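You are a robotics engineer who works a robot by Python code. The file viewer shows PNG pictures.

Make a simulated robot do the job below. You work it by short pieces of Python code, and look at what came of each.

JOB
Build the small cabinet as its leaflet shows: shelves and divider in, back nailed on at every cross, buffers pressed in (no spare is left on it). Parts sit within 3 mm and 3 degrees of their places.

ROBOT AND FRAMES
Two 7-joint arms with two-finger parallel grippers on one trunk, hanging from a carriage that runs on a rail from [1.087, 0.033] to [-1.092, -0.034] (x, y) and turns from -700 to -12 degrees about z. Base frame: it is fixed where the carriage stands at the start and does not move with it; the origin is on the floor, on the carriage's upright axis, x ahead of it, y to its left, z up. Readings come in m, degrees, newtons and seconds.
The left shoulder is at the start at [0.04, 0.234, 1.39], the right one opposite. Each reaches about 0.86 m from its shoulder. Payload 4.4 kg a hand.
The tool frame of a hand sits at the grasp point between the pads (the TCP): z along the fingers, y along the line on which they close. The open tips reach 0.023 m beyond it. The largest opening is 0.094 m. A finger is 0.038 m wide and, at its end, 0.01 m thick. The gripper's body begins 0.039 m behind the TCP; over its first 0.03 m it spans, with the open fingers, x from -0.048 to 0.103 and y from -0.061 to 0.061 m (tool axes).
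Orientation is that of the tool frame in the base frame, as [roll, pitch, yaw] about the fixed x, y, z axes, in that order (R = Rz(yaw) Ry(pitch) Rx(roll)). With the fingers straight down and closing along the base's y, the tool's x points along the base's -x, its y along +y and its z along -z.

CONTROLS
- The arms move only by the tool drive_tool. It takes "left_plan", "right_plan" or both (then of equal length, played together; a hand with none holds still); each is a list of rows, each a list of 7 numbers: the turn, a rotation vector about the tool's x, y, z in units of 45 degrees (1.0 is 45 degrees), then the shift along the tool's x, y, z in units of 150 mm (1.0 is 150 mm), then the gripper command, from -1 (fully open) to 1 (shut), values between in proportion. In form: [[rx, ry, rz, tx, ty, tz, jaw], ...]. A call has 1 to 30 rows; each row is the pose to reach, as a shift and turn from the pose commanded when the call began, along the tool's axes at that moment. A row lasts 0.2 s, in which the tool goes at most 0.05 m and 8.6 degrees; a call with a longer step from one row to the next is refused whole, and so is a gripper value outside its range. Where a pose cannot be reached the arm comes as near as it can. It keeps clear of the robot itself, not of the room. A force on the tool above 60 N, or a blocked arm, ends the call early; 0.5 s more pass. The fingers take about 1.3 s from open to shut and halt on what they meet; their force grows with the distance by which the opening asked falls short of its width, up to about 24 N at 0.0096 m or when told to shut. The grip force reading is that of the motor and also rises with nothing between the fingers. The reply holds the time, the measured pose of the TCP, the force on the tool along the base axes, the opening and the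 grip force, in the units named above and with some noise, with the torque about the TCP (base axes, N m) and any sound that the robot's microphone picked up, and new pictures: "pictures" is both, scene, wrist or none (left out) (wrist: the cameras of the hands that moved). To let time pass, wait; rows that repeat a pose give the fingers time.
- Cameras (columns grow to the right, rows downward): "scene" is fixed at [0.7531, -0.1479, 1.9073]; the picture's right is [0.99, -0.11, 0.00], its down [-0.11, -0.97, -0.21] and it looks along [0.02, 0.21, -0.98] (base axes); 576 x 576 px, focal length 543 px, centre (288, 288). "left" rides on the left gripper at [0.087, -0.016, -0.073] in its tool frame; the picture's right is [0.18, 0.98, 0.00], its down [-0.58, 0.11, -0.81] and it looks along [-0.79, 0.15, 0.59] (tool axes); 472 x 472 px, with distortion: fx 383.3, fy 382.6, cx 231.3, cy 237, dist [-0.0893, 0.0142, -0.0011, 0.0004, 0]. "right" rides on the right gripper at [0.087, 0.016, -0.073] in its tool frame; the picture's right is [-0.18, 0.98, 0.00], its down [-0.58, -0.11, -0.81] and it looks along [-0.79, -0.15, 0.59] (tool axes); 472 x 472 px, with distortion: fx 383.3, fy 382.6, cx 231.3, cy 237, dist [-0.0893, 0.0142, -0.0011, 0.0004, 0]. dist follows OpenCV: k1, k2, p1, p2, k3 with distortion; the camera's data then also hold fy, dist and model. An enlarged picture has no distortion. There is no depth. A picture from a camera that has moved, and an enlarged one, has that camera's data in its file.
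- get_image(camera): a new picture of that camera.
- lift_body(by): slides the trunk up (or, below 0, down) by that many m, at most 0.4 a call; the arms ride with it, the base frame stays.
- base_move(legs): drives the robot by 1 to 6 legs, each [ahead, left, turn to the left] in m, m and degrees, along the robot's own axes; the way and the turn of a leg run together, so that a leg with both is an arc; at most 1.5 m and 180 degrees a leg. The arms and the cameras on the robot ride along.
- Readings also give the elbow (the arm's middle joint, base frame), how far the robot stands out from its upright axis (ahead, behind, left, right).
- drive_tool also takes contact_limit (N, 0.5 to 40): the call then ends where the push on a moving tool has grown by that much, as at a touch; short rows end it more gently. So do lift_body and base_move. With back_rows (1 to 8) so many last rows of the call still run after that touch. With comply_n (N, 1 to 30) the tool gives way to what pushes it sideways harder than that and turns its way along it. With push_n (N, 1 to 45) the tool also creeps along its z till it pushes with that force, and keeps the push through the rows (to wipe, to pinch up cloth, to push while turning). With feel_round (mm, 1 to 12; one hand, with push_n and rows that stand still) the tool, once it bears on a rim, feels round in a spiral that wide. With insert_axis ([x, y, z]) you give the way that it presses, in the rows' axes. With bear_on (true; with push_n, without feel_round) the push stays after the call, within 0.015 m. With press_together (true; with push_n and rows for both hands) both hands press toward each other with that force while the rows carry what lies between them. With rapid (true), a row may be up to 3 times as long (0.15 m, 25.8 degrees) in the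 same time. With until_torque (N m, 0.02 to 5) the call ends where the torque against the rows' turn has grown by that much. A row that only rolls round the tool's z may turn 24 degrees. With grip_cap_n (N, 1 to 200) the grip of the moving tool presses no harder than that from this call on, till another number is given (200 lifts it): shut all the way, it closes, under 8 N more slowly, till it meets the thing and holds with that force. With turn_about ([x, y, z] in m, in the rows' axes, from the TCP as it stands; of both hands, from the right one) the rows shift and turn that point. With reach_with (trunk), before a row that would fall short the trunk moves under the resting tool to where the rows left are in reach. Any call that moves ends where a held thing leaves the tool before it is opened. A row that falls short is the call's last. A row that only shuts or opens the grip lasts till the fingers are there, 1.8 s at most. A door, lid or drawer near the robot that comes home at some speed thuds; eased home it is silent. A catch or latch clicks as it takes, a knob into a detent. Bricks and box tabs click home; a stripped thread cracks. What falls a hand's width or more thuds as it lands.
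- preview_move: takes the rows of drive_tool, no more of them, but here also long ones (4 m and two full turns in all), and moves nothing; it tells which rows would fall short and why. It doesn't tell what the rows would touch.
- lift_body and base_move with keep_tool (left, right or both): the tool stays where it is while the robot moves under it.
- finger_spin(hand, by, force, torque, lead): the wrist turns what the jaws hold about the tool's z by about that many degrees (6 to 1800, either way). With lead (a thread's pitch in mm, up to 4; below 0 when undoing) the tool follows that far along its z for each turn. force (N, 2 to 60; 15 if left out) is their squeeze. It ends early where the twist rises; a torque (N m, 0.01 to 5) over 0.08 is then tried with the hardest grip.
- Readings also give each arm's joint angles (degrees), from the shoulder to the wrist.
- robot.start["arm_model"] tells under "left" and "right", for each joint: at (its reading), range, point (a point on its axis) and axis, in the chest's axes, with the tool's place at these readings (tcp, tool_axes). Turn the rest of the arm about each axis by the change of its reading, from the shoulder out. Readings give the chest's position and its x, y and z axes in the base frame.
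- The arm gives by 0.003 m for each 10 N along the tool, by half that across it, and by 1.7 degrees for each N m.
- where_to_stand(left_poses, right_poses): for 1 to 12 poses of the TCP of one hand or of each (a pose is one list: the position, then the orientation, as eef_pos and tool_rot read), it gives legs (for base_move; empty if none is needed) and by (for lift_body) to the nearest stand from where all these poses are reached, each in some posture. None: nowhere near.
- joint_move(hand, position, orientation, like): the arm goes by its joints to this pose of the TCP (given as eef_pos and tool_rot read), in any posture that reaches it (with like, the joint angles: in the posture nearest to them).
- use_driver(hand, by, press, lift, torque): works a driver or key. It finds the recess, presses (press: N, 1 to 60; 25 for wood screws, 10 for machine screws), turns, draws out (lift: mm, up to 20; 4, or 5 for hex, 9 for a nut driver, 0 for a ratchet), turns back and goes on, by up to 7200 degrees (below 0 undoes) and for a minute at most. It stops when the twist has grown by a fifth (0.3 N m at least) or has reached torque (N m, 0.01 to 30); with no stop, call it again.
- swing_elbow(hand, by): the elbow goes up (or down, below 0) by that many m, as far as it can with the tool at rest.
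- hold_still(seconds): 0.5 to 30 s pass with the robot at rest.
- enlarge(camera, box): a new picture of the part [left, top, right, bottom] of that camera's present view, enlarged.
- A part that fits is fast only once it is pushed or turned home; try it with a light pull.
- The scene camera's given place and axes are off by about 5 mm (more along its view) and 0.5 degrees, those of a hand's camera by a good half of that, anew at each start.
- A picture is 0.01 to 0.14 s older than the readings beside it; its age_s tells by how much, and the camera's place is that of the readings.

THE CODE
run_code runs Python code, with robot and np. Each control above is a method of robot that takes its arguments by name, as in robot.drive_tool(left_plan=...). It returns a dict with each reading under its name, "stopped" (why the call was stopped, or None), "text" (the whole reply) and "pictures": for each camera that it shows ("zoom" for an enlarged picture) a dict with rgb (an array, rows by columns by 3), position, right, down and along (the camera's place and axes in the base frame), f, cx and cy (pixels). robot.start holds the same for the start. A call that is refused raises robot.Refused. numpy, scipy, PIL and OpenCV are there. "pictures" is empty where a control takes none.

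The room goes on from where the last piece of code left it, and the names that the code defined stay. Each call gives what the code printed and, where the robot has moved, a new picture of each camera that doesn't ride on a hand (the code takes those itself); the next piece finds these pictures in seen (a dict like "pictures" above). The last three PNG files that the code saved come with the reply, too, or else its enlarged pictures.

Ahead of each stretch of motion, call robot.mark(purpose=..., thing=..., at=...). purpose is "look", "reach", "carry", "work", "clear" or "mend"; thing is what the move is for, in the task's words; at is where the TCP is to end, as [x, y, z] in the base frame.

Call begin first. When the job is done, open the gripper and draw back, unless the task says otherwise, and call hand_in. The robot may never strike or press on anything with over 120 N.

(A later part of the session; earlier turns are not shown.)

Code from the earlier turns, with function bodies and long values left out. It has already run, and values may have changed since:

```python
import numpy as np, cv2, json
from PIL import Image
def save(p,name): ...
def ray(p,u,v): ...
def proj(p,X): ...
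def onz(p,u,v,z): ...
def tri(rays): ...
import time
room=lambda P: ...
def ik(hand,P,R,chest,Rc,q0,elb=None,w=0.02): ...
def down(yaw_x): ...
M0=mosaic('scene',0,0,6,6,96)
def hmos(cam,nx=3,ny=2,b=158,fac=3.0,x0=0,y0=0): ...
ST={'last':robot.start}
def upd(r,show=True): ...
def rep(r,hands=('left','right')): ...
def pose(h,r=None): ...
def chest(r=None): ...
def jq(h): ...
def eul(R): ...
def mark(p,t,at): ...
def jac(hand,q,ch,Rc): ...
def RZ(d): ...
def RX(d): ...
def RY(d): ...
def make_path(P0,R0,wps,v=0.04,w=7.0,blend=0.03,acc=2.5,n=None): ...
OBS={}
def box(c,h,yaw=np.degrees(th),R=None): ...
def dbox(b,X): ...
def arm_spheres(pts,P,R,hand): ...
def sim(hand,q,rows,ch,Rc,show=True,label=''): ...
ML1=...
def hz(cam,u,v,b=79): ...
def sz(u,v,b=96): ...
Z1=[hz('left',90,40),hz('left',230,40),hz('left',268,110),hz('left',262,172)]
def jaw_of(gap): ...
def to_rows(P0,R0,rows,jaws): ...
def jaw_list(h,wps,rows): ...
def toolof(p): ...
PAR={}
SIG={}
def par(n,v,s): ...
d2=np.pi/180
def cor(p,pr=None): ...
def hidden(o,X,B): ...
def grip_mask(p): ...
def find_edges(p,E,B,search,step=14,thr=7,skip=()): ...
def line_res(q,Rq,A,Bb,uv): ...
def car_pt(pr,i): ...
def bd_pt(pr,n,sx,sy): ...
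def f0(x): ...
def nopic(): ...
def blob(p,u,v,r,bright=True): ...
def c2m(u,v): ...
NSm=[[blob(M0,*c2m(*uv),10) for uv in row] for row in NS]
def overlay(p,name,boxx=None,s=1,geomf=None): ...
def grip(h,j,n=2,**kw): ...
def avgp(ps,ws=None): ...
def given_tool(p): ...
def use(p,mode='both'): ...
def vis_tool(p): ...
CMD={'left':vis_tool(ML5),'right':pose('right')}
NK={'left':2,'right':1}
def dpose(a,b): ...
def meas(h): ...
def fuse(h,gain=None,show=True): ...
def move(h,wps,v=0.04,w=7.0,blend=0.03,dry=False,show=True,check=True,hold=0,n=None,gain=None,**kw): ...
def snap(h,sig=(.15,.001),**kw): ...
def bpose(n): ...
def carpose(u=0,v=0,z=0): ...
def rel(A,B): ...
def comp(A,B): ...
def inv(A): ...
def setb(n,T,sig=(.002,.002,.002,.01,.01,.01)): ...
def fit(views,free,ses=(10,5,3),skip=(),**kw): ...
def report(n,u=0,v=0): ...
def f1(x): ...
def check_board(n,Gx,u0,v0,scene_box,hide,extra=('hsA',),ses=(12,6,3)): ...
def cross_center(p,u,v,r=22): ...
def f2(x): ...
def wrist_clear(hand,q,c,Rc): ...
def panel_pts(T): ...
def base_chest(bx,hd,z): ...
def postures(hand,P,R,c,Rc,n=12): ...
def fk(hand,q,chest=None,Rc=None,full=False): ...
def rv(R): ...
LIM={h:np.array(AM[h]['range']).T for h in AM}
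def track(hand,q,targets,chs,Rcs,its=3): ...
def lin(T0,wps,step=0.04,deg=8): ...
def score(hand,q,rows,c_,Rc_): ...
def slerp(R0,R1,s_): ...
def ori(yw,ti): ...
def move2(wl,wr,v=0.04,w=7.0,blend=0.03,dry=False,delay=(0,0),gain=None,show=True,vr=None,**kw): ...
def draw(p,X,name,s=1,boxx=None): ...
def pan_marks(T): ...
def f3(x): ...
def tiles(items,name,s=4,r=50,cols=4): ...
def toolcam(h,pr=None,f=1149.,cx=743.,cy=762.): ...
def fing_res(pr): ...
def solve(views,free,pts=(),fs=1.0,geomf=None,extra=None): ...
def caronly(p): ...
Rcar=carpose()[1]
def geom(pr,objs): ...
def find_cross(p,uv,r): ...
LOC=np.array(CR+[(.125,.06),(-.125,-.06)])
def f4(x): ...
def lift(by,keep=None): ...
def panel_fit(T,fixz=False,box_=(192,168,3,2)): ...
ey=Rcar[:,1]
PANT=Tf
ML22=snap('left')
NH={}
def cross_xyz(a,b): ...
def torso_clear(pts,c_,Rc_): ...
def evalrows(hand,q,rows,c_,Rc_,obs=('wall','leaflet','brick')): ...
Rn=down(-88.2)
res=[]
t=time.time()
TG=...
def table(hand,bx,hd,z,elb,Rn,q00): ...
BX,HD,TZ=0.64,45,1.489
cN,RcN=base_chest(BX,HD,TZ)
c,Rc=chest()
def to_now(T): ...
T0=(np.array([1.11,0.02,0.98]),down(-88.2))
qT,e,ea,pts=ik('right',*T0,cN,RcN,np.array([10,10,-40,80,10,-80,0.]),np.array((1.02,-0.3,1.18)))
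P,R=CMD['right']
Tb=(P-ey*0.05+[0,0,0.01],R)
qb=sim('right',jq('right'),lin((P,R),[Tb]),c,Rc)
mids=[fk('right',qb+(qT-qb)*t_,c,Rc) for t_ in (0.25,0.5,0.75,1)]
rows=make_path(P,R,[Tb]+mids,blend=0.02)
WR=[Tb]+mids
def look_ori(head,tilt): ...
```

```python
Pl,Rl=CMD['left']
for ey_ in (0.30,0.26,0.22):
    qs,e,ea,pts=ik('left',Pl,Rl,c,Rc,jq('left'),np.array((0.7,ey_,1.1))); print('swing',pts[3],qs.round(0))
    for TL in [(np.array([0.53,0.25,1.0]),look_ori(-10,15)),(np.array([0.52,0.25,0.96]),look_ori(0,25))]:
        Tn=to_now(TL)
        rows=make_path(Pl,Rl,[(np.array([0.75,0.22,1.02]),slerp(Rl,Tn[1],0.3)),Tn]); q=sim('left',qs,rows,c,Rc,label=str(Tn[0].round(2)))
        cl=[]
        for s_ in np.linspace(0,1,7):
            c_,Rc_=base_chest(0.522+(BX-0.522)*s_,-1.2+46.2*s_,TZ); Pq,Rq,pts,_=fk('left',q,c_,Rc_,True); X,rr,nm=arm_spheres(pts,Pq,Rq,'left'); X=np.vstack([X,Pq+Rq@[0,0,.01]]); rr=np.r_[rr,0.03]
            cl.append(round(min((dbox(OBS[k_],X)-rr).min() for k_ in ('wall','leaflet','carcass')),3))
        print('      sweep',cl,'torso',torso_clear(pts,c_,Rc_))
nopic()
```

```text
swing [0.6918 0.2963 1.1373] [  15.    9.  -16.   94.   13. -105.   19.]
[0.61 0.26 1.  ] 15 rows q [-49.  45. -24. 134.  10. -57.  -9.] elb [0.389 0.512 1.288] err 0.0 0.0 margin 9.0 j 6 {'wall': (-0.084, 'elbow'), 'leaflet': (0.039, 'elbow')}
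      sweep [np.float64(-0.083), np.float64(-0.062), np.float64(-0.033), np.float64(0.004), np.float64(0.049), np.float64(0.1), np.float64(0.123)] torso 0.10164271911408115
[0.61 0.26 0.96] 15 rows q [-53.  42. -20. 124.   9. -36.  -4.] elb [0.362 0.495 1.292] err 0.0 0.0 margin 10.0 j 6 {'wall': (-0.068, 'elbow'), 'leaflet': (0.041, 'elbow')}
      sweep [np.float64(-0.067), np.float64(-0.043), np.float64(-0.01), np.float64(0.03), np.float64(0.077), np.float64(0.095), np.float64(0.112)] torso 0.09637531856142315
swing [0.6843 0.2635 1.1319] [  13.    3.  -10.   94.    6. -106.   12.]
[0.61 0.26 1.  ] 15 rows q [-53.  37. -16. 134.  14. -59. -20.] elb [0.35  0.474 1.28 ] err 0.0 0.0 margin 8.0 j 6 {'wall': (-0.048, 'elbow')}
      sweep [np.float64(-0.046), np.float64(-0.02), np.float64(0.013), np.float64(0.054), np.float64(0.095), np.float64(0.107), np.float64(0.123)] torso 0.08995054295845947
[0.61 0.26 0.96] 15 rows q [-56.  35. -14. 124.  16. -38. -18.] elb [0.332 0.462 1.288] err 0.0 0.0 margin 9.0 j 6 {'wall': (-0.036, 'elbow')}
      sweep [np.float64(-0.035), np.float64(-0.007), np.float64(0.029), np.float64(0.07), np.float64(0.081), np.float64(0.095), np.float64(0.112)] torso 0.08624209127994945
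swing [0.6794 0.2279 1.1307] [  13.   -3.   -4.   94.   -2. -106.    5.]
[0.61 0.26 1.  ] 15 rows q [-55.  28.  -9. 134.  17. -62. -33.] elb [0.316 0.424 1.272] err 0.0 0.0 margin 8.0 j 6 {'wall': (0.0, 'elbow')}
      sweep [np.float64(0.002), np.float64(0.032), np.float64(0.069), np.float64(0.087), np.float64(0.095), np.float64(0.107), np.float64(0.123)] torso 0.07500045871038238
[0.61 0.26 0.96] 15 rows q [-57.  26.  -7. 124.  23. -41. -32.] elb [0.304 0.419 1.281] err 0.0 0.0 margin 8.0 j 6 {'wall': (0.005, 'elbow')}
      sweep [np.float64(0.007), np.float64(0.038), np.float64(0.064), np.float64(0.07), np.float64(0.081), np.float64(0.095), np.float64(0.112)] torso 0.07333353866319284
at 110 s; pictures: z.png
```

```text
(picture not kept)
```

```python
for ey_ in (0.29,0.26):
    qs,e,ea,pts=ik('left',Pl,Rl,c,Rc,jq('left'),np.array((0.7,ey_,1.1))); print('swing',pts[3],qs.round(0))
    for TL in [(np.array([0.60,0.20,0.97]),look_ori(0,10)),(np.array([0.56,0.20,0.96]),look_ori(0,0)),(np.array([0.60,0.18,0.96]),look_ori(10,0))]:
        rows=make_path(Pl,Rl,[(np.array([0.75,0.19,1.0]),slerp(Rl,TL[1],0.5)),TL]); q=sim('left',qs,rows,c,Rc,label=str(TL[0].round(2)))
        S=np.linspace(0,1,13)[1:]; cs=[base_chest(0.522+(BX-0.522)*s_,-1.2+46.2*s_,TZ) for s_ in S]
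        for mode in ('keep','ride'):
            o=track('left',q,[TL if mode=='keep' else comp(x,rel((c,Rc),TL)) for x in cs],[x[0] for x in cs],[x[1] for x in cs]); cl=[]
            for x,cc in zip(o,cs):
                Pq,Rq,pts,_=fk('left',x[0],*cc,True); X,rr,nm=arm_spheres(pts,Pq,Rq,'left'); cl.append(min((dbox(OBS[k_],X)-rr).min() for k_ in ('wall','leaflet')))
            print('     ',mode,round(min(cl),3),o[-1][0].round(0),'err',round(max(x[2] for x in o),3),'torso',round(torso_clear(pts,*cs[-1]),3),Pq.round(2))
nopic()
```

```text
swing [0.6898 0.2885 1.1356] [  14.    8.  -15.   94.   11. -105.   17.]
[0.6  0.2  0.97] 13 rows q [-51.  18. -22. 129. -12. -67.  32.] elb [0.309 0.36  1.24 ] err 0.0 0.0 margin 9.0 j 6 {}
      keep 0.074 [-36.  32. -38. 128.  -2. -72.   3.] err 0.0 torso 0.078 [0.6  0.2  0.97]
      ride 0.08 [-51.  18. -22. 129. -12. -67.  32.] err 0.0 torso 0.056 [0.56 0.2  0.97]
[0.56 0.2  0.96] 14 rows q [-52.  18. -22. 127.  -8. -73.  31.] elb [0.303 0.36  1.246] err 0.0 0.0 margin 8.0 j 6 {}
      keep 0.074 [-38.  32. -36. 127.  -2. -79.   2.] err 0.0 torso 0.079 [0.56 0.2  0.96]
      ride 0.081 [-52.  18. -22. 127.  -8. -73.  31.] err 0.0 torso 0.056 [0.53 0.17 0.96]
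[0.6  0.18 0.96] 13 rows q [-47.  12. -21. 126.  -8. -79.  36.] elb [0.321 0.322 1.215] err 0.0 0.0 margin 8.0 j 6 {}
      keep 0.113 [-35.  24. -38. 125.  -6. -84.   9.] err 0.0 torso 0.064 [0.6  0.18 0.96]
      ride 0.119 [-47.  12. -21. 126.  -8. -79.  36.] err 0.0 torso 0.044 [0.58 0.19 0.96]
swing [0.6843 0.2635 1.1319] [  13.    3.  -10.   94.    6. -106.   12.]
[0.6  0.2  0.97] 13 rows q [-53.  12. -17. 129. -12. -66.  24.] elb [0.291 0.322 1.245] err 0.0 0.0 margin 9.0 j 6 {}
      keep 0.112 [-39.  27. -33. 128.  -2. -72.  -3.] err 0.0 torso 0.071 [0.6  0.2  0.97]
      ride 0.12 [-53.  12. -17. 129. -12. -66.  24.] err 0.0 torso 0.044 [0.56 0.2  0.97]
[0.56 0.2  0.96] 14 rows q [-55.  11. -17. 127.  -8. -72.  23.] elb [0.285 0.321 1.252] err 0.0 0.0 margin 8.0 j 6 {}
      keep 0.112 [-42.  27. -31. 127.  -3. -79.  -5.] err 0.0 torso 0.071 [0.56 0.2  0.96]
      ride 0.12 [-55.  11. -17. 127.  -8. -72.  23.] err 0.0 torso 0.044 [0.53 0.17 0.96]
[0.6  0.18 0.96] 13 rows q [-49.   5. -17. 126.  -9. -78.  28.] elb [0.306 0.283 1.221] err 0.0 0.0 margin 8.0 j 6 {}
      keep 0.145 [-39.  19. -32. 125.  -7. -83.   2.] err 0.0 torso 0.055 [0.6  0.18 0.96]
      ride 0.129 [-49.   5. -17. 126.  -9. -78.  28.] err 0.0 torso 0.032 [0.58 0.19 0.96]
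at 110 s; pictures: z.png
```

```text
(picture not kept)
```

```python
mark('clear','back',WR[-1][0])
r=upd(robot.swing_elbow(hand='left',by=-0.028),False); rep(r,['left'])
TL=(np.array([0.55,0.21,0.96]),look_ori(0,10)); Pl,Rl=CMD['left']
WLp=[(np.array([0.78,0.19,1.02]),slerp(Rl,TL[1],0.4)),TL]
WRp=[WR[0]]+WR[1:-1]+[(WR[-1][0],WR[-1][1],jaw_of(0.014))]
move2(WLp,WRp,dry=True,blend=0.02); nopic()
```

```text
t=111.5 stopped=None base=[0.5189, 0.0149, -1.2] chest_z=1.4889
 left: p=[1.0002, 0.1984, 1.0292] rot=[179.9, 0.0, -180.0] F=[0.3, 1.4, 0.2] T=[-0.01, -0.02, -0.02] gap=0.0309 grip=0.2 q=[14.3, 6.9, -14.3, 93.1, 10.3, -105.1, 16.5] elb=[0.6885, 0.2832, 1.1354]
sim left 26 rows q [-58.  18. -21. 126. -16. -58.  34.] elb [0.28  0.364 1.276] err 0.0 0.0 margin 8.0 j 1 {}
sim right 26 rows q [  4.  52. -41. 108.  41. -76.  -7.] elb [ 0.593 -0.501  1.243] err 0.0 0.0 margin 36.0 j 4 {}
arm to arm 0.286
every row is in reach
at 111 s; pictures: scene, z.png
```

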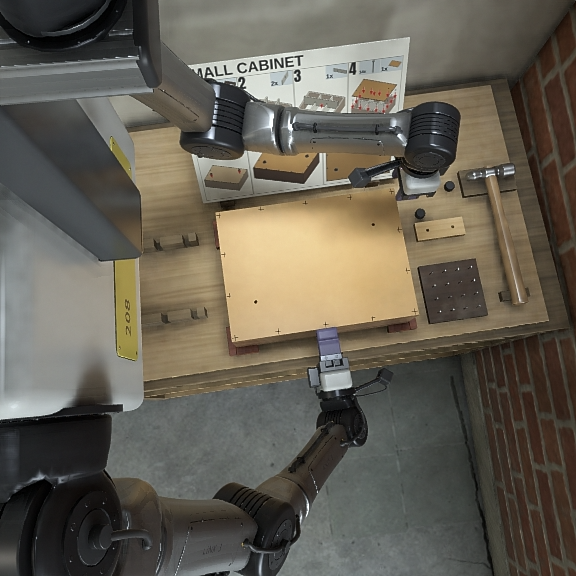

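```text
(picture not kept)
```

```python
move2(WLp,WRp,blend=0.02)
PANT,M23=panel_fit(carpose(0.0,0,0.0015),fixz=True,box_=(192,168,3,2))
cs=proj(cor(M23),[carpose(a,b,0)[0] for a,b in ((-.18,.13),(.18,.13),(-.18,-.13),(.18,-.13))])
tiles([(M23,*uv) for uv in cs],'a.png',s=5,r=35)
ML23=snap('left'); save(ML23,'b.png')
```

```text
sim left 26 rows q [-58.  18. -21. 126. -16. -58.  34.] elb [0.28  0.364 1.276] err 0.0 0.0 margin 8.0 j 1 {}
sim right 26 rows q [  4.  52. -41. 108.  41. -76.  -7.] elb [ 0.593 -0.501  1.243] err 0.0 0.0 margin 36.0 j 4 {}
arm to arm 0.286
t=117.2 stopped=None base=[0.5189, 0.0149, -1.2] chest_z=1.4888
 left: p=[0.5497, 0.2133, 0.9587] rot=[-179.6, 9.9, 179.9] F=[0.3, 0.5, -0.2] T=[0.02, -0.02, 0.0] gap=0.0309 grip=0.1 q=[-58.8, 17.9, -19.9, 126.2, -14.3, -57.7, 32.7] elb=[0.2748, 0.3625, 1.2743]
 right: p=[0.8485, -0.3231, 0.9802] rot=[-180.0, 0.1, -134.5] F=[0.2, 0.0, 0.1] T=[-0.02, -0.02, 0.01] gap=0.0166 grip=0.0 q=[3.7, 50.9, -39.5, 107.5, 41.0, -76.4, -7.6] elb=[0.5902, -0.4988, 1.2403]
 extra: {"left joints allow a turn about the tool's z of": [310.0, -80.0], "right joints allow a turn about the tool's z of": [250.0, -180.0]}
  vs cmd: tcp [-0.3  3.3 -1.3] [-0.39  0.1  -0.17] cam [-0.5  3.9 -0.3] [-0.35  0.06 -0.05] fk [-0.1  2.2 -1.3] [-0.41  0.16 -0.14]
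  vs cmd: tcp [ 0.7 -0.2  0.1] [ 0.08 -0.07  0.04] cam [ 0.1 -0.3 -0.2] [ 0.1  -0.12 -0.15] fk [ 1.2  0.4 -1.6] [ 0.06 -0.12  0.11]
panel vs carcass mm [-0.6 -0.5  1.5] deg [ 0.   -0.    0.01] marks 16 med res 0.54
at 117 s; pictures: scene, a.png, b.png
```

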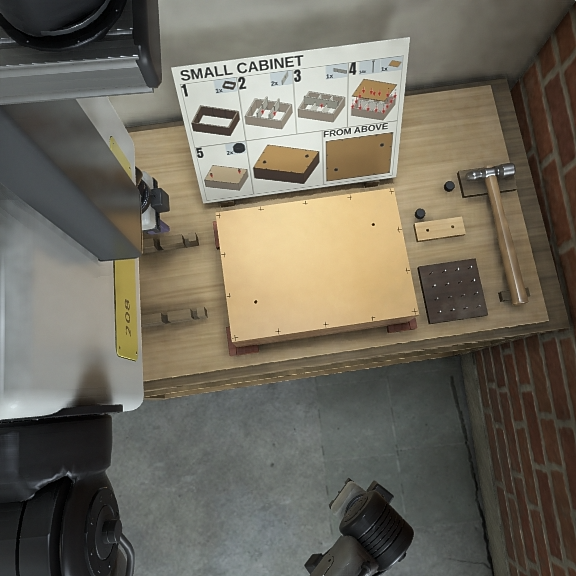

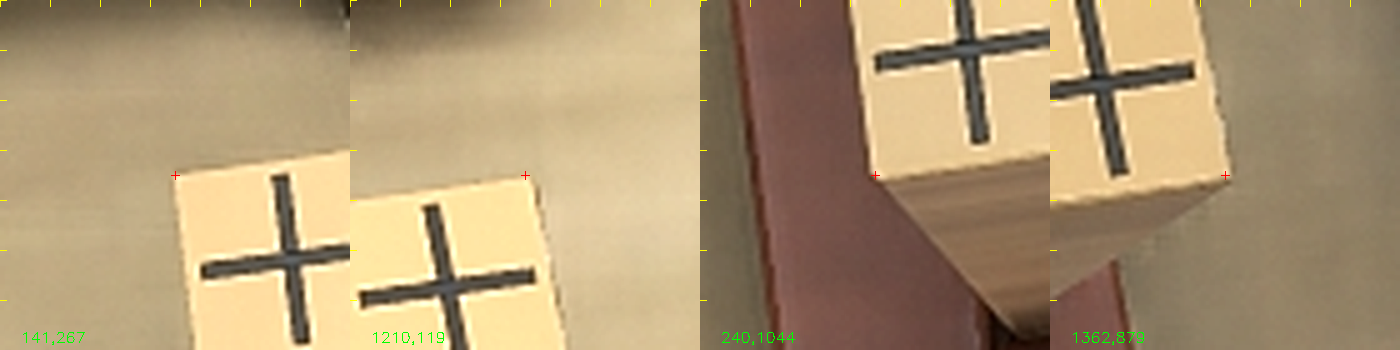

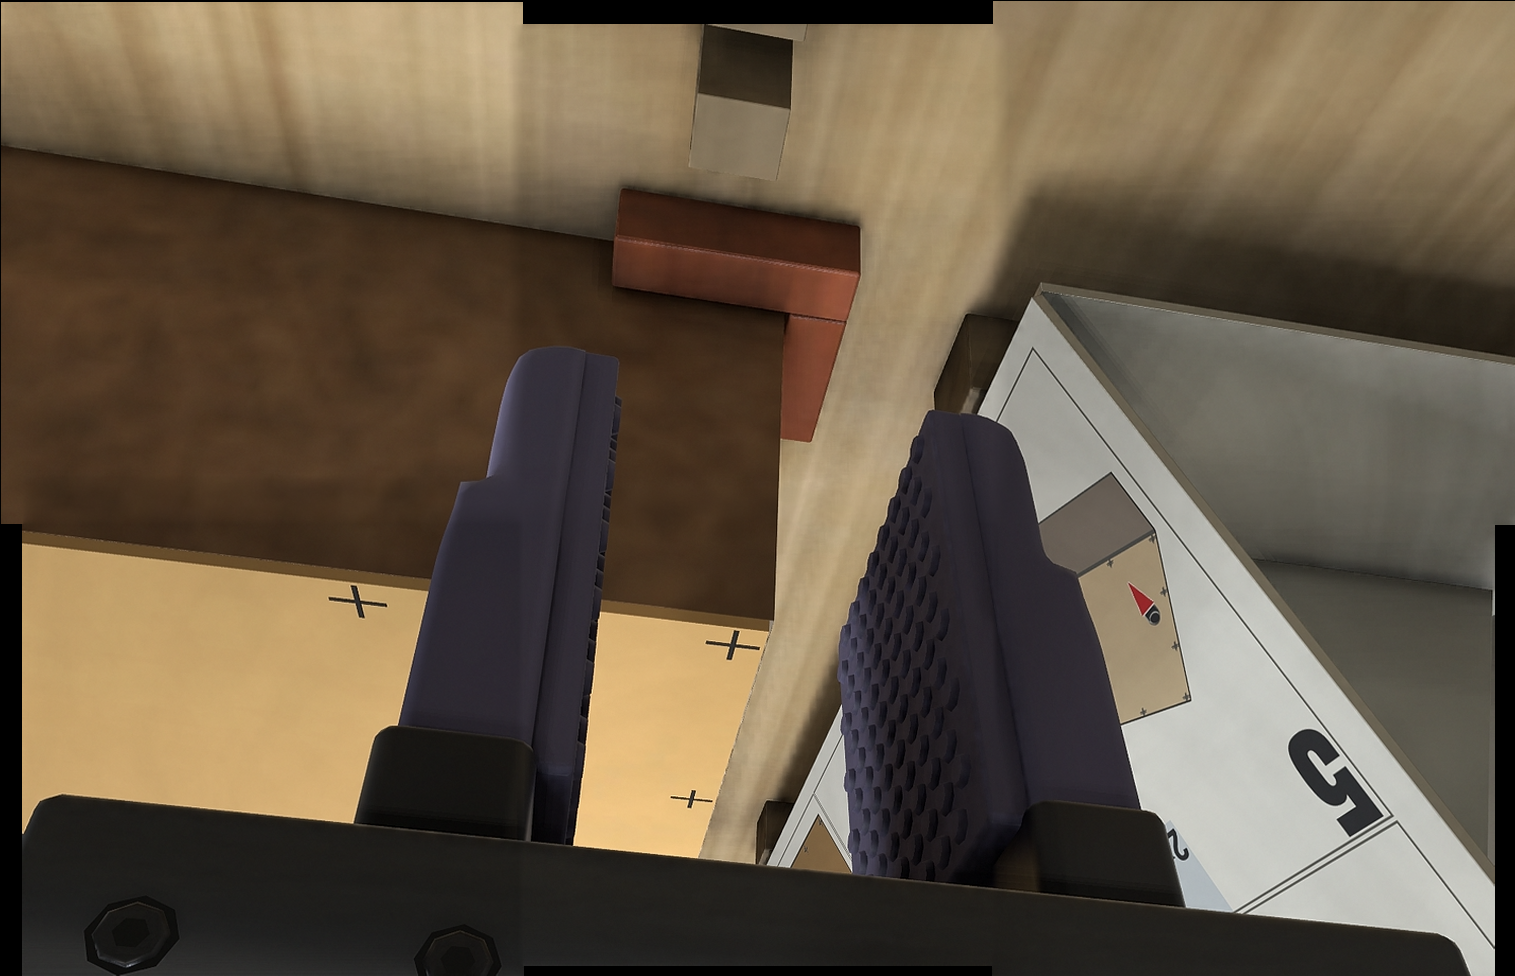

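```python
def base(legs,keep=None):
    b0=ST['last']['robot x, y, heading']; T0=(np.array([b0[0],b0[1],0]),RZ(b0[2]))
    r=upd(robot.base_move(legs=legs,**({'keep_tool':keep} if keep else {})),False); rep(r)
    b1=r['robot x, y, heading']; T1=(np.array([b1[0],b1[1],0]),RZ(b1[2]))
    for h in CMD:
        if keep not in (h,'both'): CMD[h]=comp(T1,rel(T0,CMD[h]))
        NK[h]=1 if keep not in (h,'both') else 0; fuse(h)
    return r
mark('reach','nail',[1.086,-0.012,0.813])
base([[0.118,0.006,0],[0,0,46.2]],keep='left')
MR8=snap('right'); save(MR8,'a.png')
```

```text
t=126.3 stopped=None base=[0.6417, 0.0219, 42.7] chest_z=1.491
 left: p=[0.5551, 0.2155, 0.9593] rot=[-179.8, 9.8, 178.0] F=[0.2, 0.0, 0.1] T=[0.03, -0.01, -0.03] gap=0.0309 grip=0.1 q=[-33.0, 45.1, -46.8, 126.8, -2.3, -63.7, 17.1] elb=[0.2416, 0.3107, 1.2426]
 right: p=[1.1098, 0.0048, 0.9807] rot=[-179.9, 0.2, -90.3] F=[-0.9, 0.3, -0.4] T=[0.01, 0.02, 0.01] gap=0.0142 grip=0.1 q=[3.7, 50.9, -39.4, 107.5, 40.9, -76.3, -7.5] elb=[1.0465, -0.3041, 1.2434]
  vs cmd: tcp [ 5.2  4.3 -0.4] [-0.07  0.17 -2.  ] cam [5.6 5.5 1.5] [ 0.03  0.13 -1.92] fk [5.9 4.7 0.2] [ 0.01  0.2  -2.03]
  vs cmd: tcp [-3.2 -1.8  0.6] [ 0.18 -0.09  0.35] cam [-3.8 -1.8  0.3] [ 0.17 -0.19  0.27] fk [-2.5 -0.8  1. ] [ 0.24 -0.21  0.26]
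at 126 s; pictures: scene, a.png
```

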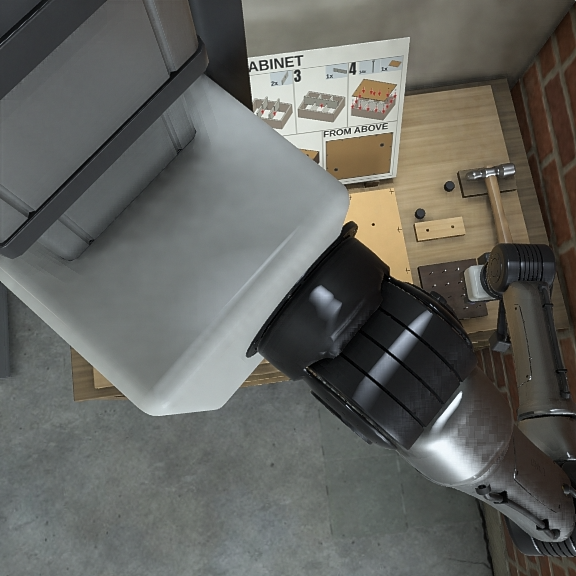

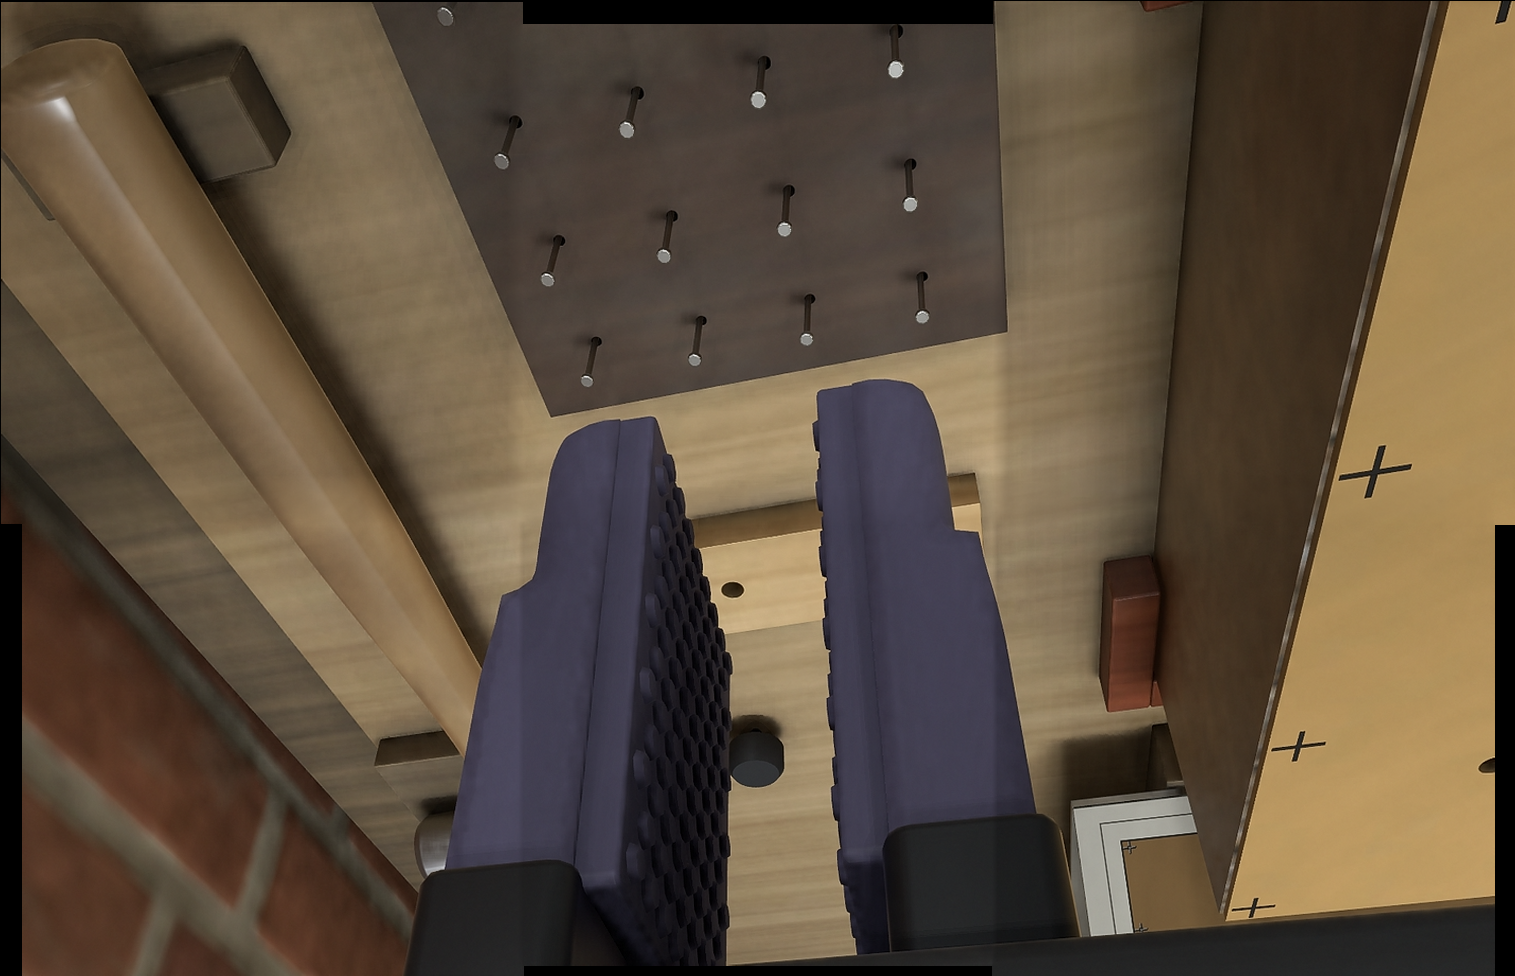

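```python
def cross_pts(p,T,r=40,idx=range(14)):
    out=[]; X=pan_marks(T); X[:14]=np.array([T[0]+T[1]@[a,b,0.0015] for a,b in LOC[:14]*1.0015])
    for i in idx:
        q=cor(p)
        if (X[i]-q['position'])@q['along']<0.05: continue
        uv=proj(q,X[i])[0]; sz_=0.0075*p['f']/((X[i]-q['position'])@q['along']); rr=int(sz_*1.3+8)
        f=find_cross(p,uv,rr)
        if f is not None and np.linalg.norm(f[0]-uv)<max(25,sz_*0.7) and 1.4*sz_<max(f[1][2:4])<2.4*sz_: out.append((X[i],f[0],i))
    return out
MR8['objs']=('car',); MR8['skip']=('ci','cb','cg','ch'); MR8['hide']=[[(400,850),(1090,800),(1090,976),(400,976)]]
ML22['objs']=()
for p in (MR8,ML22): SIG[p['id']]=(np.zeros(6),np.array([.15*d2]*3+[.001]*3))
CP={id(p):cross_pts(p,PANT) for p in (MR8,ML22)}; print([[c_[2] for c_ in v] for v in CP.values()])
def nail_uv(p,X,bright=True,r=11):
    uv=proj(cor(p),X)[0]; Hh,W=p['rgb'].shape[:2]
    if not(14<uv[0]<W-14 and 32<uv[1]<Hh-14): return None
    if 'mask' not in p: p['f32']=p['rgb'].astype(np.float32); p['mask']=grip_mask(p)
    if p['mask'][int(uv[1]),int(uv[0])]: return None
    uv=blob(p,*uv,r+5,bright); return blob(p,*uv,r,bright)
NG={(i,j):np.array([1.0865,0.0826,0.80])+Rcar@[0.028*j,-0.028*i,0] for i in range(4) for j in range(4)}
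NT={k_:[(M0,NSm[k_[0]][k_[1]])]+[(p,uv) for p in (ML1,ML22,MR8) for uv in [nail_uv(p,X)] if uv is not None and not(p is ML1 and k_ in((1,3),(2,3)))] for k_,X in NG.items()}
def cpres(pr): return np.concatenate([(proj(cor(p,pr),X)[0]-uv)/1.0 for p in (MR8,ML22) for X,uv,_ in CP[id(p)]])
for se in (12,4):
    E,B=geom(PAR,('car',)); MR8['obs']=find_edges(MR8,E,B,se,skip=MR8['skip']+('co',))
    sd,st=solve([MR8],[MR8['id'],ML22['id'],ML1['id']],[v for v in NT.values() if len(v)>2],extra=cpres)
print(st,cpres(PAR).round(1),dpose(vis_tool(MR8),CMD['right']),PAR[ML1['id']],PAR[ML22['id']])
for k_,tr in NT.items():
    X,e=tri([ray(cor(p),*uv) for p,uv in tr]); NH[k_]=X; print(k_,X,((X-NG[k_])*1000).round(1),e)
z=hz('right',250,55); z2=hz('right',245,240); Image.fromarray(np.hstack([z['rgb'],z2['rgb']])).resize((1600,800),Image.LANCZOS).save('a.png')
```

```text
[[12, 13], [9, 13]]
[(8, 0.18, 0.19)] [-1.   0.2  0.   0.2  0.8  0.4 -0.7 -0.3] (array([-0.8, -1.3,  0.6]), array([-0.04, -0.1 ,  0.24])) [ 0.0016 -0.0002 -0.0022 -0.0002  0.     -0.0003] [-0.0001  0.0013 -0.0004 -0.0009 -0.0005  0.0014]
(0, 0) [1.0855 0.0825 0.8008] [-1.  -0.1  0.8] [0.3, 0.1, 0.5, 0.3]
(0, 1) [1.1135 0.0833 0.8007] [-1.  -0.2  0.7] [0.3, 0.2, 0.1, 0.2]
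(0, 2) [1.1417 0.0843 0.8003] [-0.7 -0.1  0.3] [0.3, 0.5, 0.7, 0.2]
(0, 3) [1.1696 0.085  0.8008] [-0.8 -0.3  0.8] [0.4, 0.2, 0.2, 0.3]
(1, 0) [1.0861 0.0545 0.8015] [-1.3 -0.1  1.5] [0.4, 0.0, 0.1, 0.4]
(1, 1) [1.114  0.0552 0.8016] [-1.4 -0.3  1.6] [0.3, 0.6, 0.3, 0.7]
(1, 2) [1.1425 0.0561 0.8008] [-0.8 -0.3  0.8] [0.4, 0.2, 0.3, 0.4]
(1, 3) [1.1702 0.0564 0.8016] [-1.2 -0.9  1.6] [0.1, 0.1, 0.1]
(2, 0) [1.087  0.0267 0.8018] [-1.3  0.1  1.8] [0.2, 0.6, 0.7, 0.2]
(2, 1) [1.1149 0.0271 0.8022] [-1.3 -0.5  2.2] [0.3, 0.0, 0.5, 0.3]
(2, 2) [1.1432 0.0278 0.8012] [-1.1 -0.6  1.2] [0.7, 0.6, 0.7, 0.6]
(2, 3) [1.1712 0.0287 0.801 ] [-1.1 -0.6  1. ] [0.1, 0.0, 0.1]
(3, 0) [ 0.8046 -0.1229  1.7231] [-284.6 -121.6  923.1] [0.0]
(3, 1) [ 1.1149 -0.0005  0.8035] [-2.3 -0.1  3.5] [0.5, 0.5]
(3, 2) [1.1426 0.0002 0.8042] [-2.6 -0.2  4.2] [0.4, 0.4]
(3, 3) [1.1711 0.0008 0.8028] [-2.  -0.5  2.8] [0.6, 0.6, 0.4]
at 126 s; pictures: a.png
```

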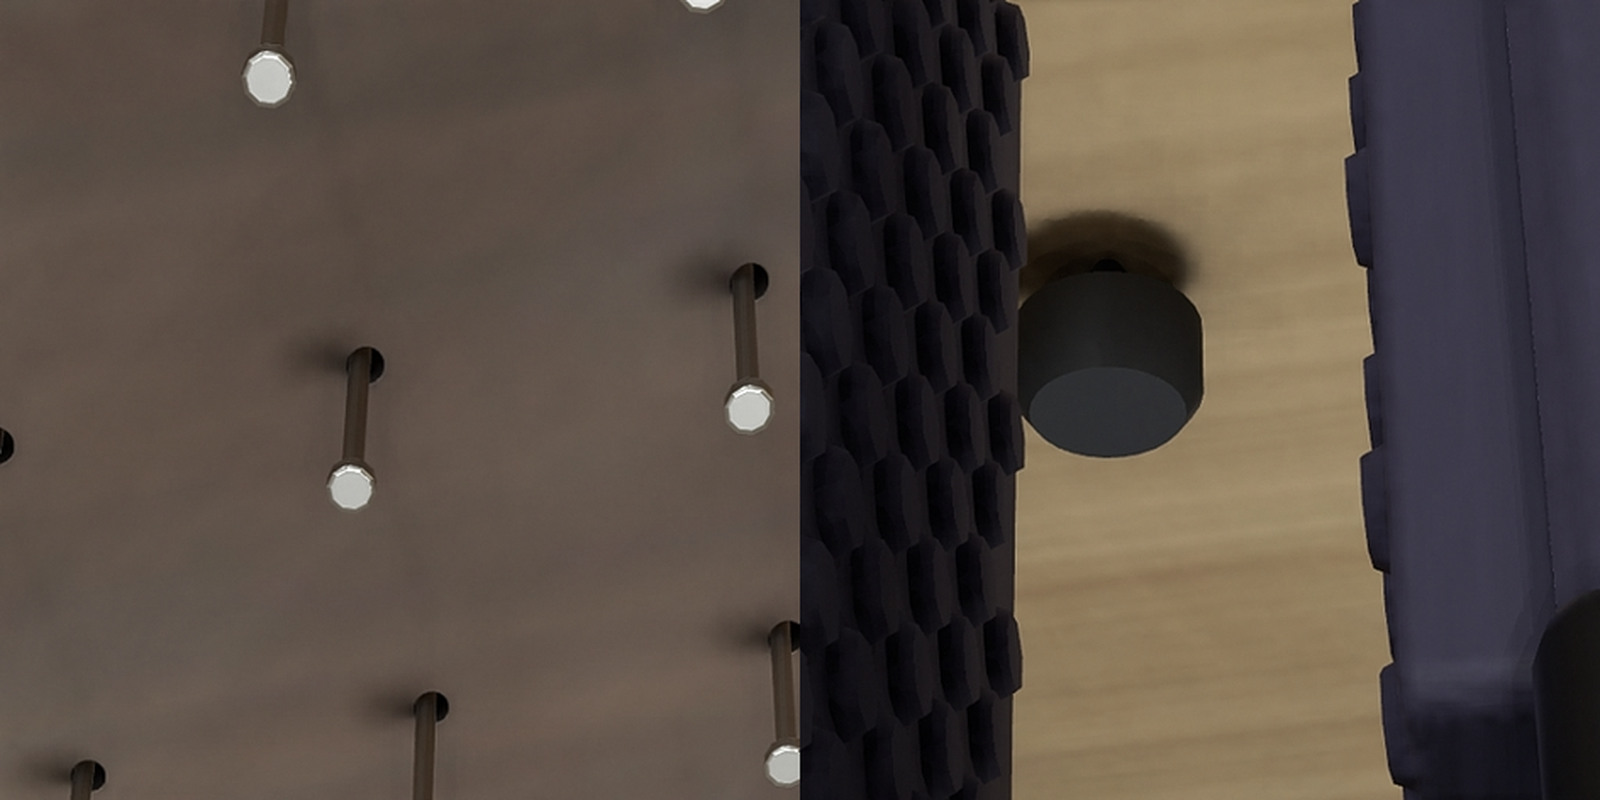

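```python
NG={(i,j):np.array([1.0853,0.0824,0.8012])+Rcar@[0.028*j,-0.028*i,0] for i in range(4) for j in range(4)}
z['id']=MR8['id']; z['position']=MR8['position']; z['right'],z['down'],z['along']=MR8['right'],MR8['down'],MR8['along']
for p in Z1:
    p['id']=ML1['id']; p['position']=ML1['position']; p['right'],p['down'],p['along']=ML1['right'],ML1['down'],ML1['along']
s_=472/800
for head,hole,shank in (((351,488),(366,365),(360,365)),((749,410),(750,282),(744,282))):
    H_=onz(cor(z),head[0]*s_-.5,head[1]*s_-.5,0.801)
    print('right cam',H_,[((onz(cor(z),uv[0]*s_-.5,uv[1]*s_-.5,0.7845)-H_)*1000).round(2) for uv in (hole,shank)])
s_=472/700
for head,hole,shank in (((209,342),(239,273),(237,275)),((442,374),(464,303),(463,306)),((257,559),(281,488),(280,491))):
    H_=onz(cor(Z1[0]),head[0]*s_-.5,head[1]*s_-.5,0.801)
    print('left cam',H_,[((onz(cor(Z1[0]),uv[0]*s_-.5,uv[1]*s_-.5,0.7845)-H_)*1000).round(2) for uv in (hole,shank)])
# hole centres from all views
HT={}
for k_,X in NG.items():
    tr=[]
    for p in (M0,ML22,MR8):
        uv=proj(cor(p),X-[0,0,0.0165])[0]; Hh,W=p['rgb'].shape[:2]
        if 14<uv[0]<W-14 and 32<uv[1]<Hh-14: tr.append((p,uv))
    HT[k_]=tr
tiles([(p,*uv) for k_ in ((1,1),(2,2),(0,0),(1,3)) for p,uv in HT[k_]],'a.png',s=6,r=40,cols=3)
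```

```text
right cam [1.1145 0.0558 0.801 ] [array([ -1.37,  -0.02, -16.5 ]), array([ -0.94,  -0.1 , -16.5 ])]
right cam [1.0863 0.0553 0.801 ] [array([ -1.41,  -0.42, -16.5 ]), array([ -0.99,  -0.5 , -16.5 ])]
left cam [1.1144 0.0549 0.801 ] [array([ -0.8,  -0.3, -16.5]), array([ -0.5,  -0.6, -16.5])]
left cam [1.1135 0.0833 0.801 ] [array([ -0.98,  -0.58, -16.5 ]), array([ -0.57,  -0.75, -16.5 ])]
left cam [1.1426 0.0562 0.801 ] [array([ -0.86,  -0.72, -16.5 ]), array([ -0.41,  -0.92, -16.5 ])]
at 126 s; pictures: a.png
```

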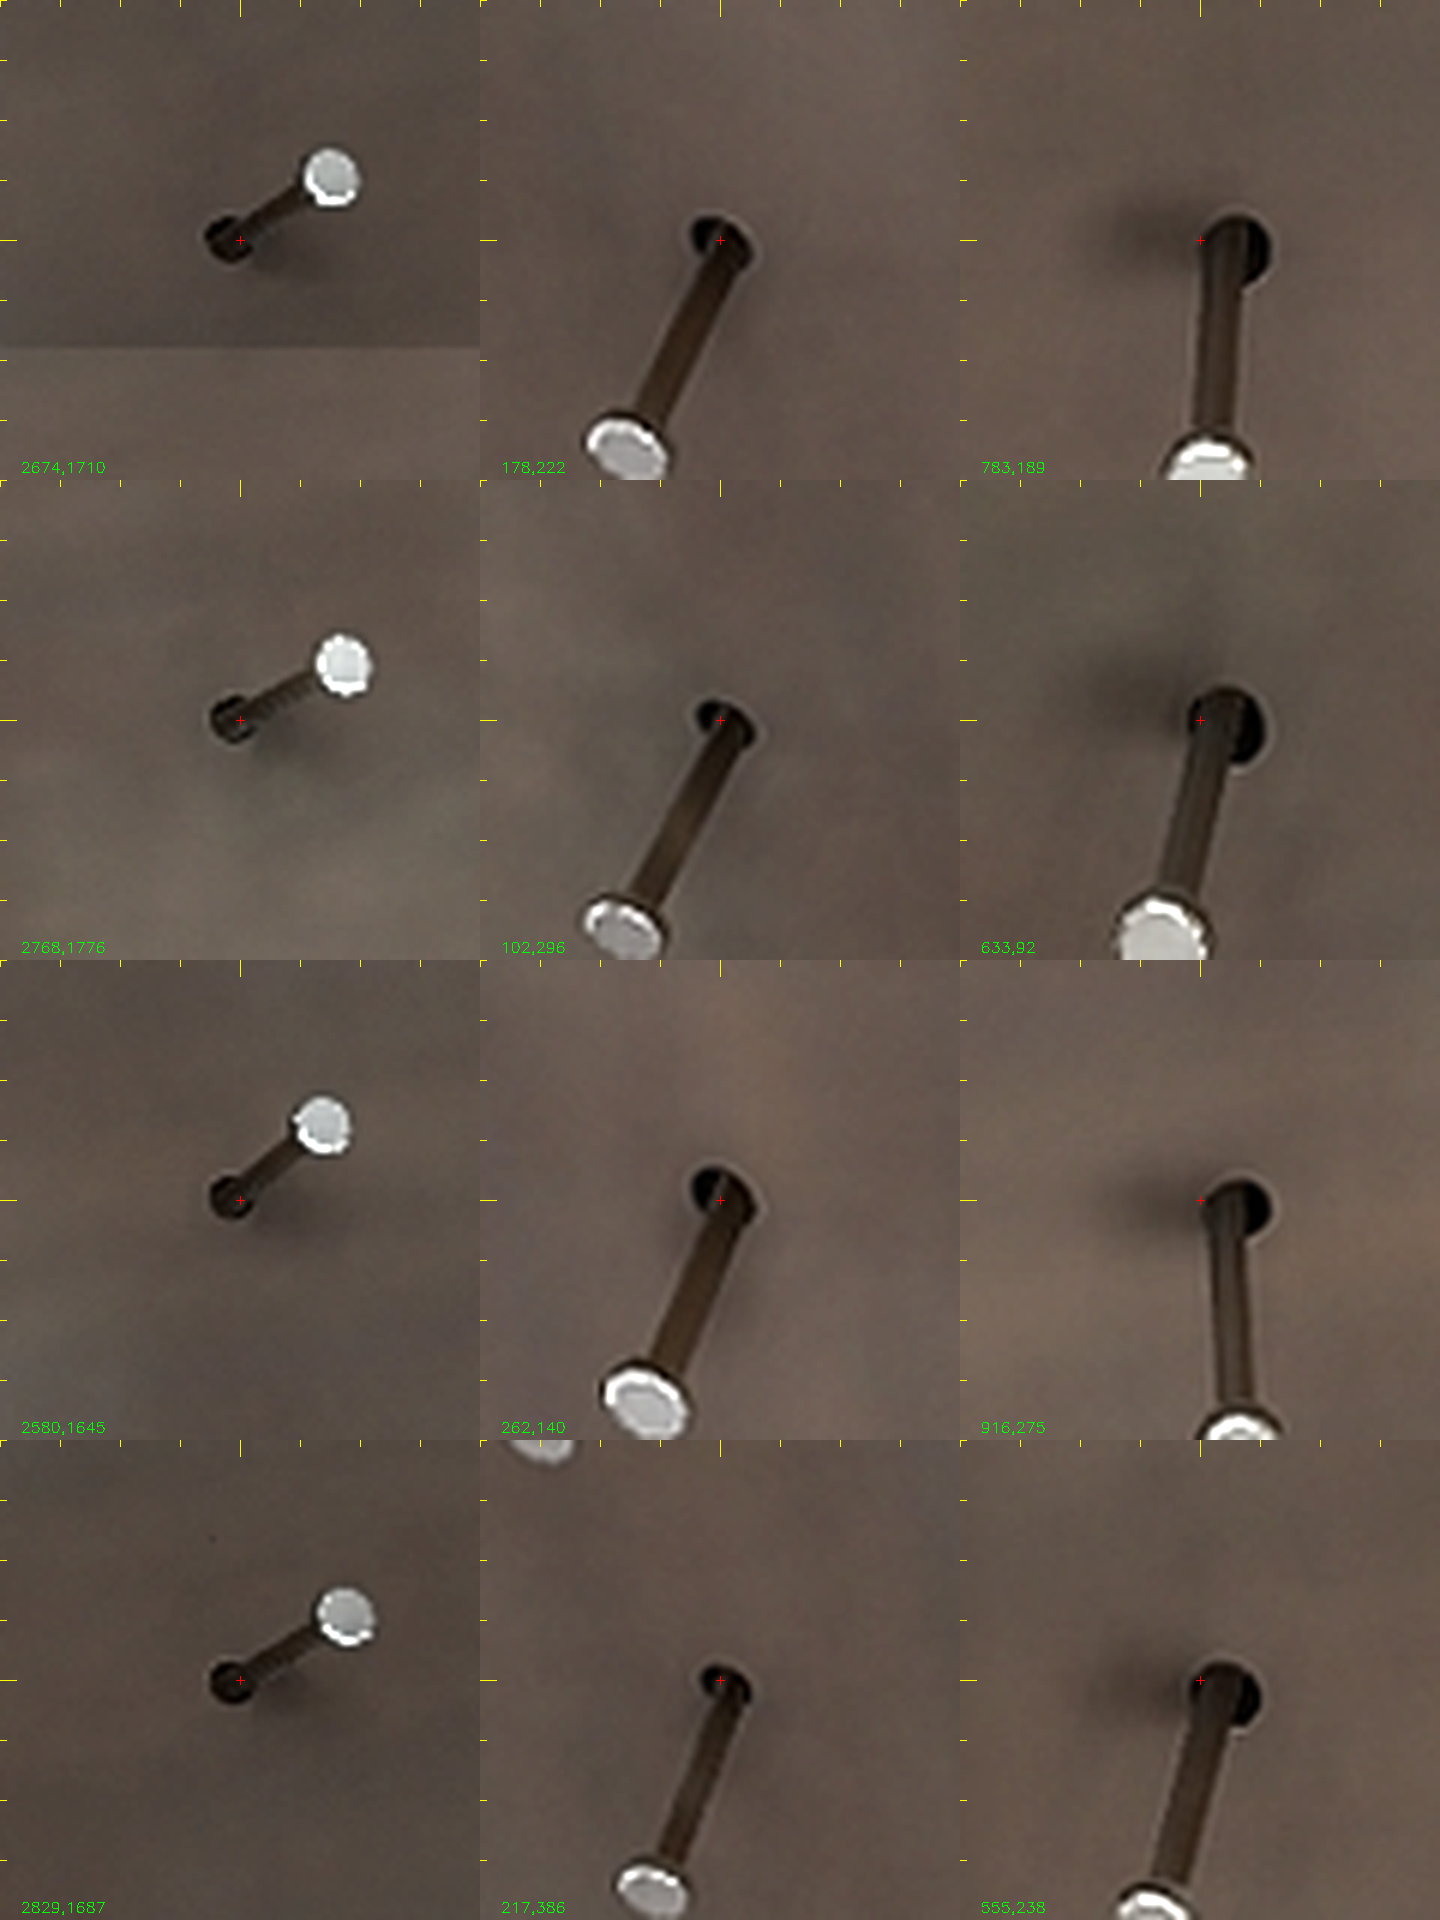

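```python
CMD['right']=avgp([vis_tool(MR8),CMD['right']],[2,1]); NK['right']=4
YAWN=np.degrees(PAR['car'][3])-90
Rnail=RY(3.0)@RX(-1.8)@down(YAWN); NX=0.012; HZ=0.012   # head sits at tool (NX,0,HZ)
def nail_grip(k_): return NG[k_]-Rnail@[NX,0,HZ],Rnail
Tn=nail_grip((3,0)); print(Tn[0])
move('right',[(Tn[0]+Tn[1]@[0,0,-0.06],Tn[1]),(Tn[0]+Tn[1]@[0,0,-0.022],Tn[1])],v=0.03,blend=0.015,gain=0,hold=1)
def tzoom(h,Xt,b=79):
    """enlargement around a point given in the tool frame, with its camera in tool coordinates"""
    u,v=proj(toolcam(h,f=383.,cx=231.3,cy=237.),Xt)[0]; p=hz(h,u,v,b); tc=toolcam(h,f=p['f'],cx=p['cx'],cy=p['cy']); tc['rgb']=p['rgb']; tc['raw']=p; return tc
def show_t(tc,X,name,s=2):
    im=cv2.resize(tc['rgb'],None,fx=s,fy=s,interpolation=cv2.INTER_CUBIC)
    for u,v in proj(tc,X): cv2.drawMarker(im,(int((u+.5)*s),int((v+.5)*s)),(255,0,0),cv2.MARKER_CROSS,9,1)
    if name: Image.fromarray(im).save(name)
    return im
tc=tzoom('right',[NX,0,0.034],118); show_t(tc,[CMD['right'][1].T@(X-CMD['right'][0]) for X in NG.values()],'a.png')
```

```text
[1.0882 0.0108 0.8128]
sim 9 rows q [  6.  37. -46.  79.  37. -63. -19.] elb [ 1.008 -0.238  1.181] err 0.0 0.0 margin 37.0 j 4 {'carcass': (0.02, 'body')}
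t=128.2 stopped=None base=[0.6417, 0.0219, 42.7] chest_z=1.491
 right: p=[1.0895, 0.0112, 0.8321] rot=[177.0, -1.5, -88.4] F=[0.6, 0.1, -0.6] T=[-0.01, 0.01, 0.0] gap=0.0142 grip=0.1 q=[6.4, 36.4, -46.1, 78.2, 37.2, -62.2, -19.0] elb=[1.009, -0.2343, 1.1817]
 extra: {"right joints allow a turn about the tool's z of": [250.0, -200.0]}
  vs cmd: tcp [ 0.1 -0.3 -2.7] [ 0.2  -0.05 -0.32] cam [ 1.7  1.1 -2.1] [ 0.23 -0.05 -0.48] fk [ 1.6  1.6 -2.2] [ 0.13 -0.03 -0.26]
at 128 s; pictures: scene, a.png
```

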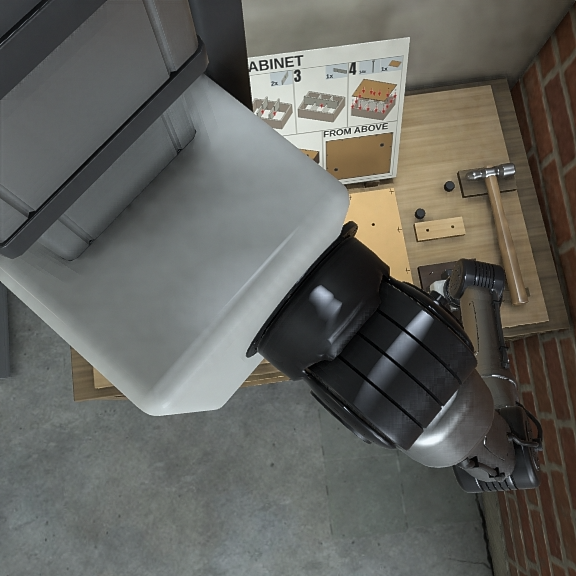

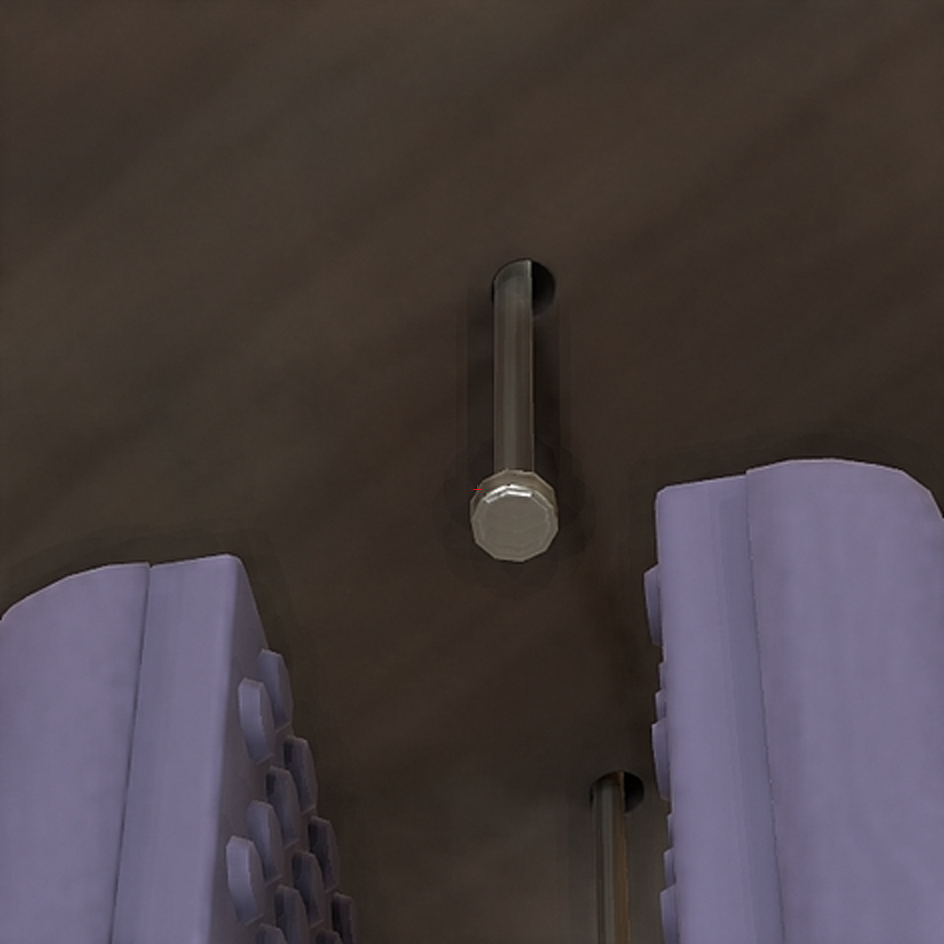

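```python
def head_blob(tc,uv0,rad):
    g_=cv2.GaussianBlur(tc['rgb'].astype(np.float32).mean(2),(0,0),0.8); im=tc['rgb'].astype(int)
    pu=cv2.dilate(((im[...,2]>im[...,1]+6)&(im[...,2]>im[...,0]-2)).astype(np.uint8),np.ones((5,5)))>0
    yy,xx=np.mgrid[:g_.shape[0],:g_.shape[1]]; near=(np.hypot(xx-uv0[0],yy-uv0[1])<rad*3.6)&~pu
    bg=np.median(g_[near]); m=((g_>bg*1.45+4)&near).astype(np.uint8)
    m=cv2.morphologyEx(m,cv2.MORPH_CLOSE,np.ones((3,3))); m=cv2.morphologyEx(m,cv2.MORPH_OPEN,cv2.getStructuringElement(cv2.MORPH_ELLIPSE,(int(rad*1.25)|1,)*2))
    n_,lab,st_,ce=cv2.connectedComponentsWithStats(m)
    if n_<2: return None
    i=1+st_[1:,4].argmax(); x,y,w_,h_,_=st_[i]
    return np.array([x+(w_-1)/2,y+h_-0.5-w_/2*0.87]),w_
def on_plane(tc,uv,n_,d_):
    o,d=ray(tc,*uv); return o+d*(d_-o@n_)/(d@n_)
def see_head(k_,save_=None):
    a,b,c_=meas('right'); zt_=np.mean([a[0][2],b[0][2],c_[0][2],CMD['right'][0][2]]); P,R=CMD['right']; P=np.r_[P[:2],zt_]; CMD['right']=(P,R)
    Xt=R.T@(NG[k_]-P); tc=tzoom('right',Xt,118); dist=(Xt-tc['position'])@tc['along']
    hb_=head_blob(tc,proj(tc,Xt)[0],0.00185*tc['f']/dist)
    X=on_plane(tc,hb_[0],R[2],NG[k_][2]-P[2]); print('head in tool',(X*1000).round(1),'expected',(Xt*1000).round(1),'dia',round(hb_[1]*dist/tc['f']*1000,2))
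    return X,show_t(tc,[X],save_)
X,_=see_head((3,0),'a.png')
P,R=CMD['right']; CMD['right']=(NG[3,0]-R@X,R)
move('right',[(Tn[0]+Tn[1]@[0,0,-0.012],Tn[1]),(Tn[0],Tn[1],jaw_of(0.010))],v=0.008,blend=0.005,gain=0,check=False,hold=1)
tc=tzoom('right',[NX,0,0.022],118); show_t(tc,[[NX,0,HZ],[NX,0,HZ+0.0165]],'b.png')
```

```text
head in tool [11.3  1.4 32.3] expected [12.1  0.1 32.3] dia 3.4
t=130.0 stopped=None base=[0.6417, 0.0219, 42.7] chest_z=1.491
 right: p=[1.0854, 0.0107, 0.8141] rot=[176.9, -1.7, -88.1] F=[0.2, -0.3, 0.3] T=[-0.05, 0.0, 0.01] gap=0.0107 grip=0.1 q=[6.6, 34.5, -46.6, 74.1, 36.7, -59.8, -20.4] elb=[1.0025, -0.2278, 1.1736]
 extra: {"right joints allow a turn about the tool's z of": [250.0, -200.0]}
  vs cmd: tcp [-2.8 -0.1  1.3] [-0.    0.04 -0.02] cam [-2.8  0.5  0.6] [ 0.03 -0.08 -0.18] fk [-1.4  1.   1.5] [ 0.05 -0.01 -0.05]
at 130 s; pictures: scene, a.png, b.png
```

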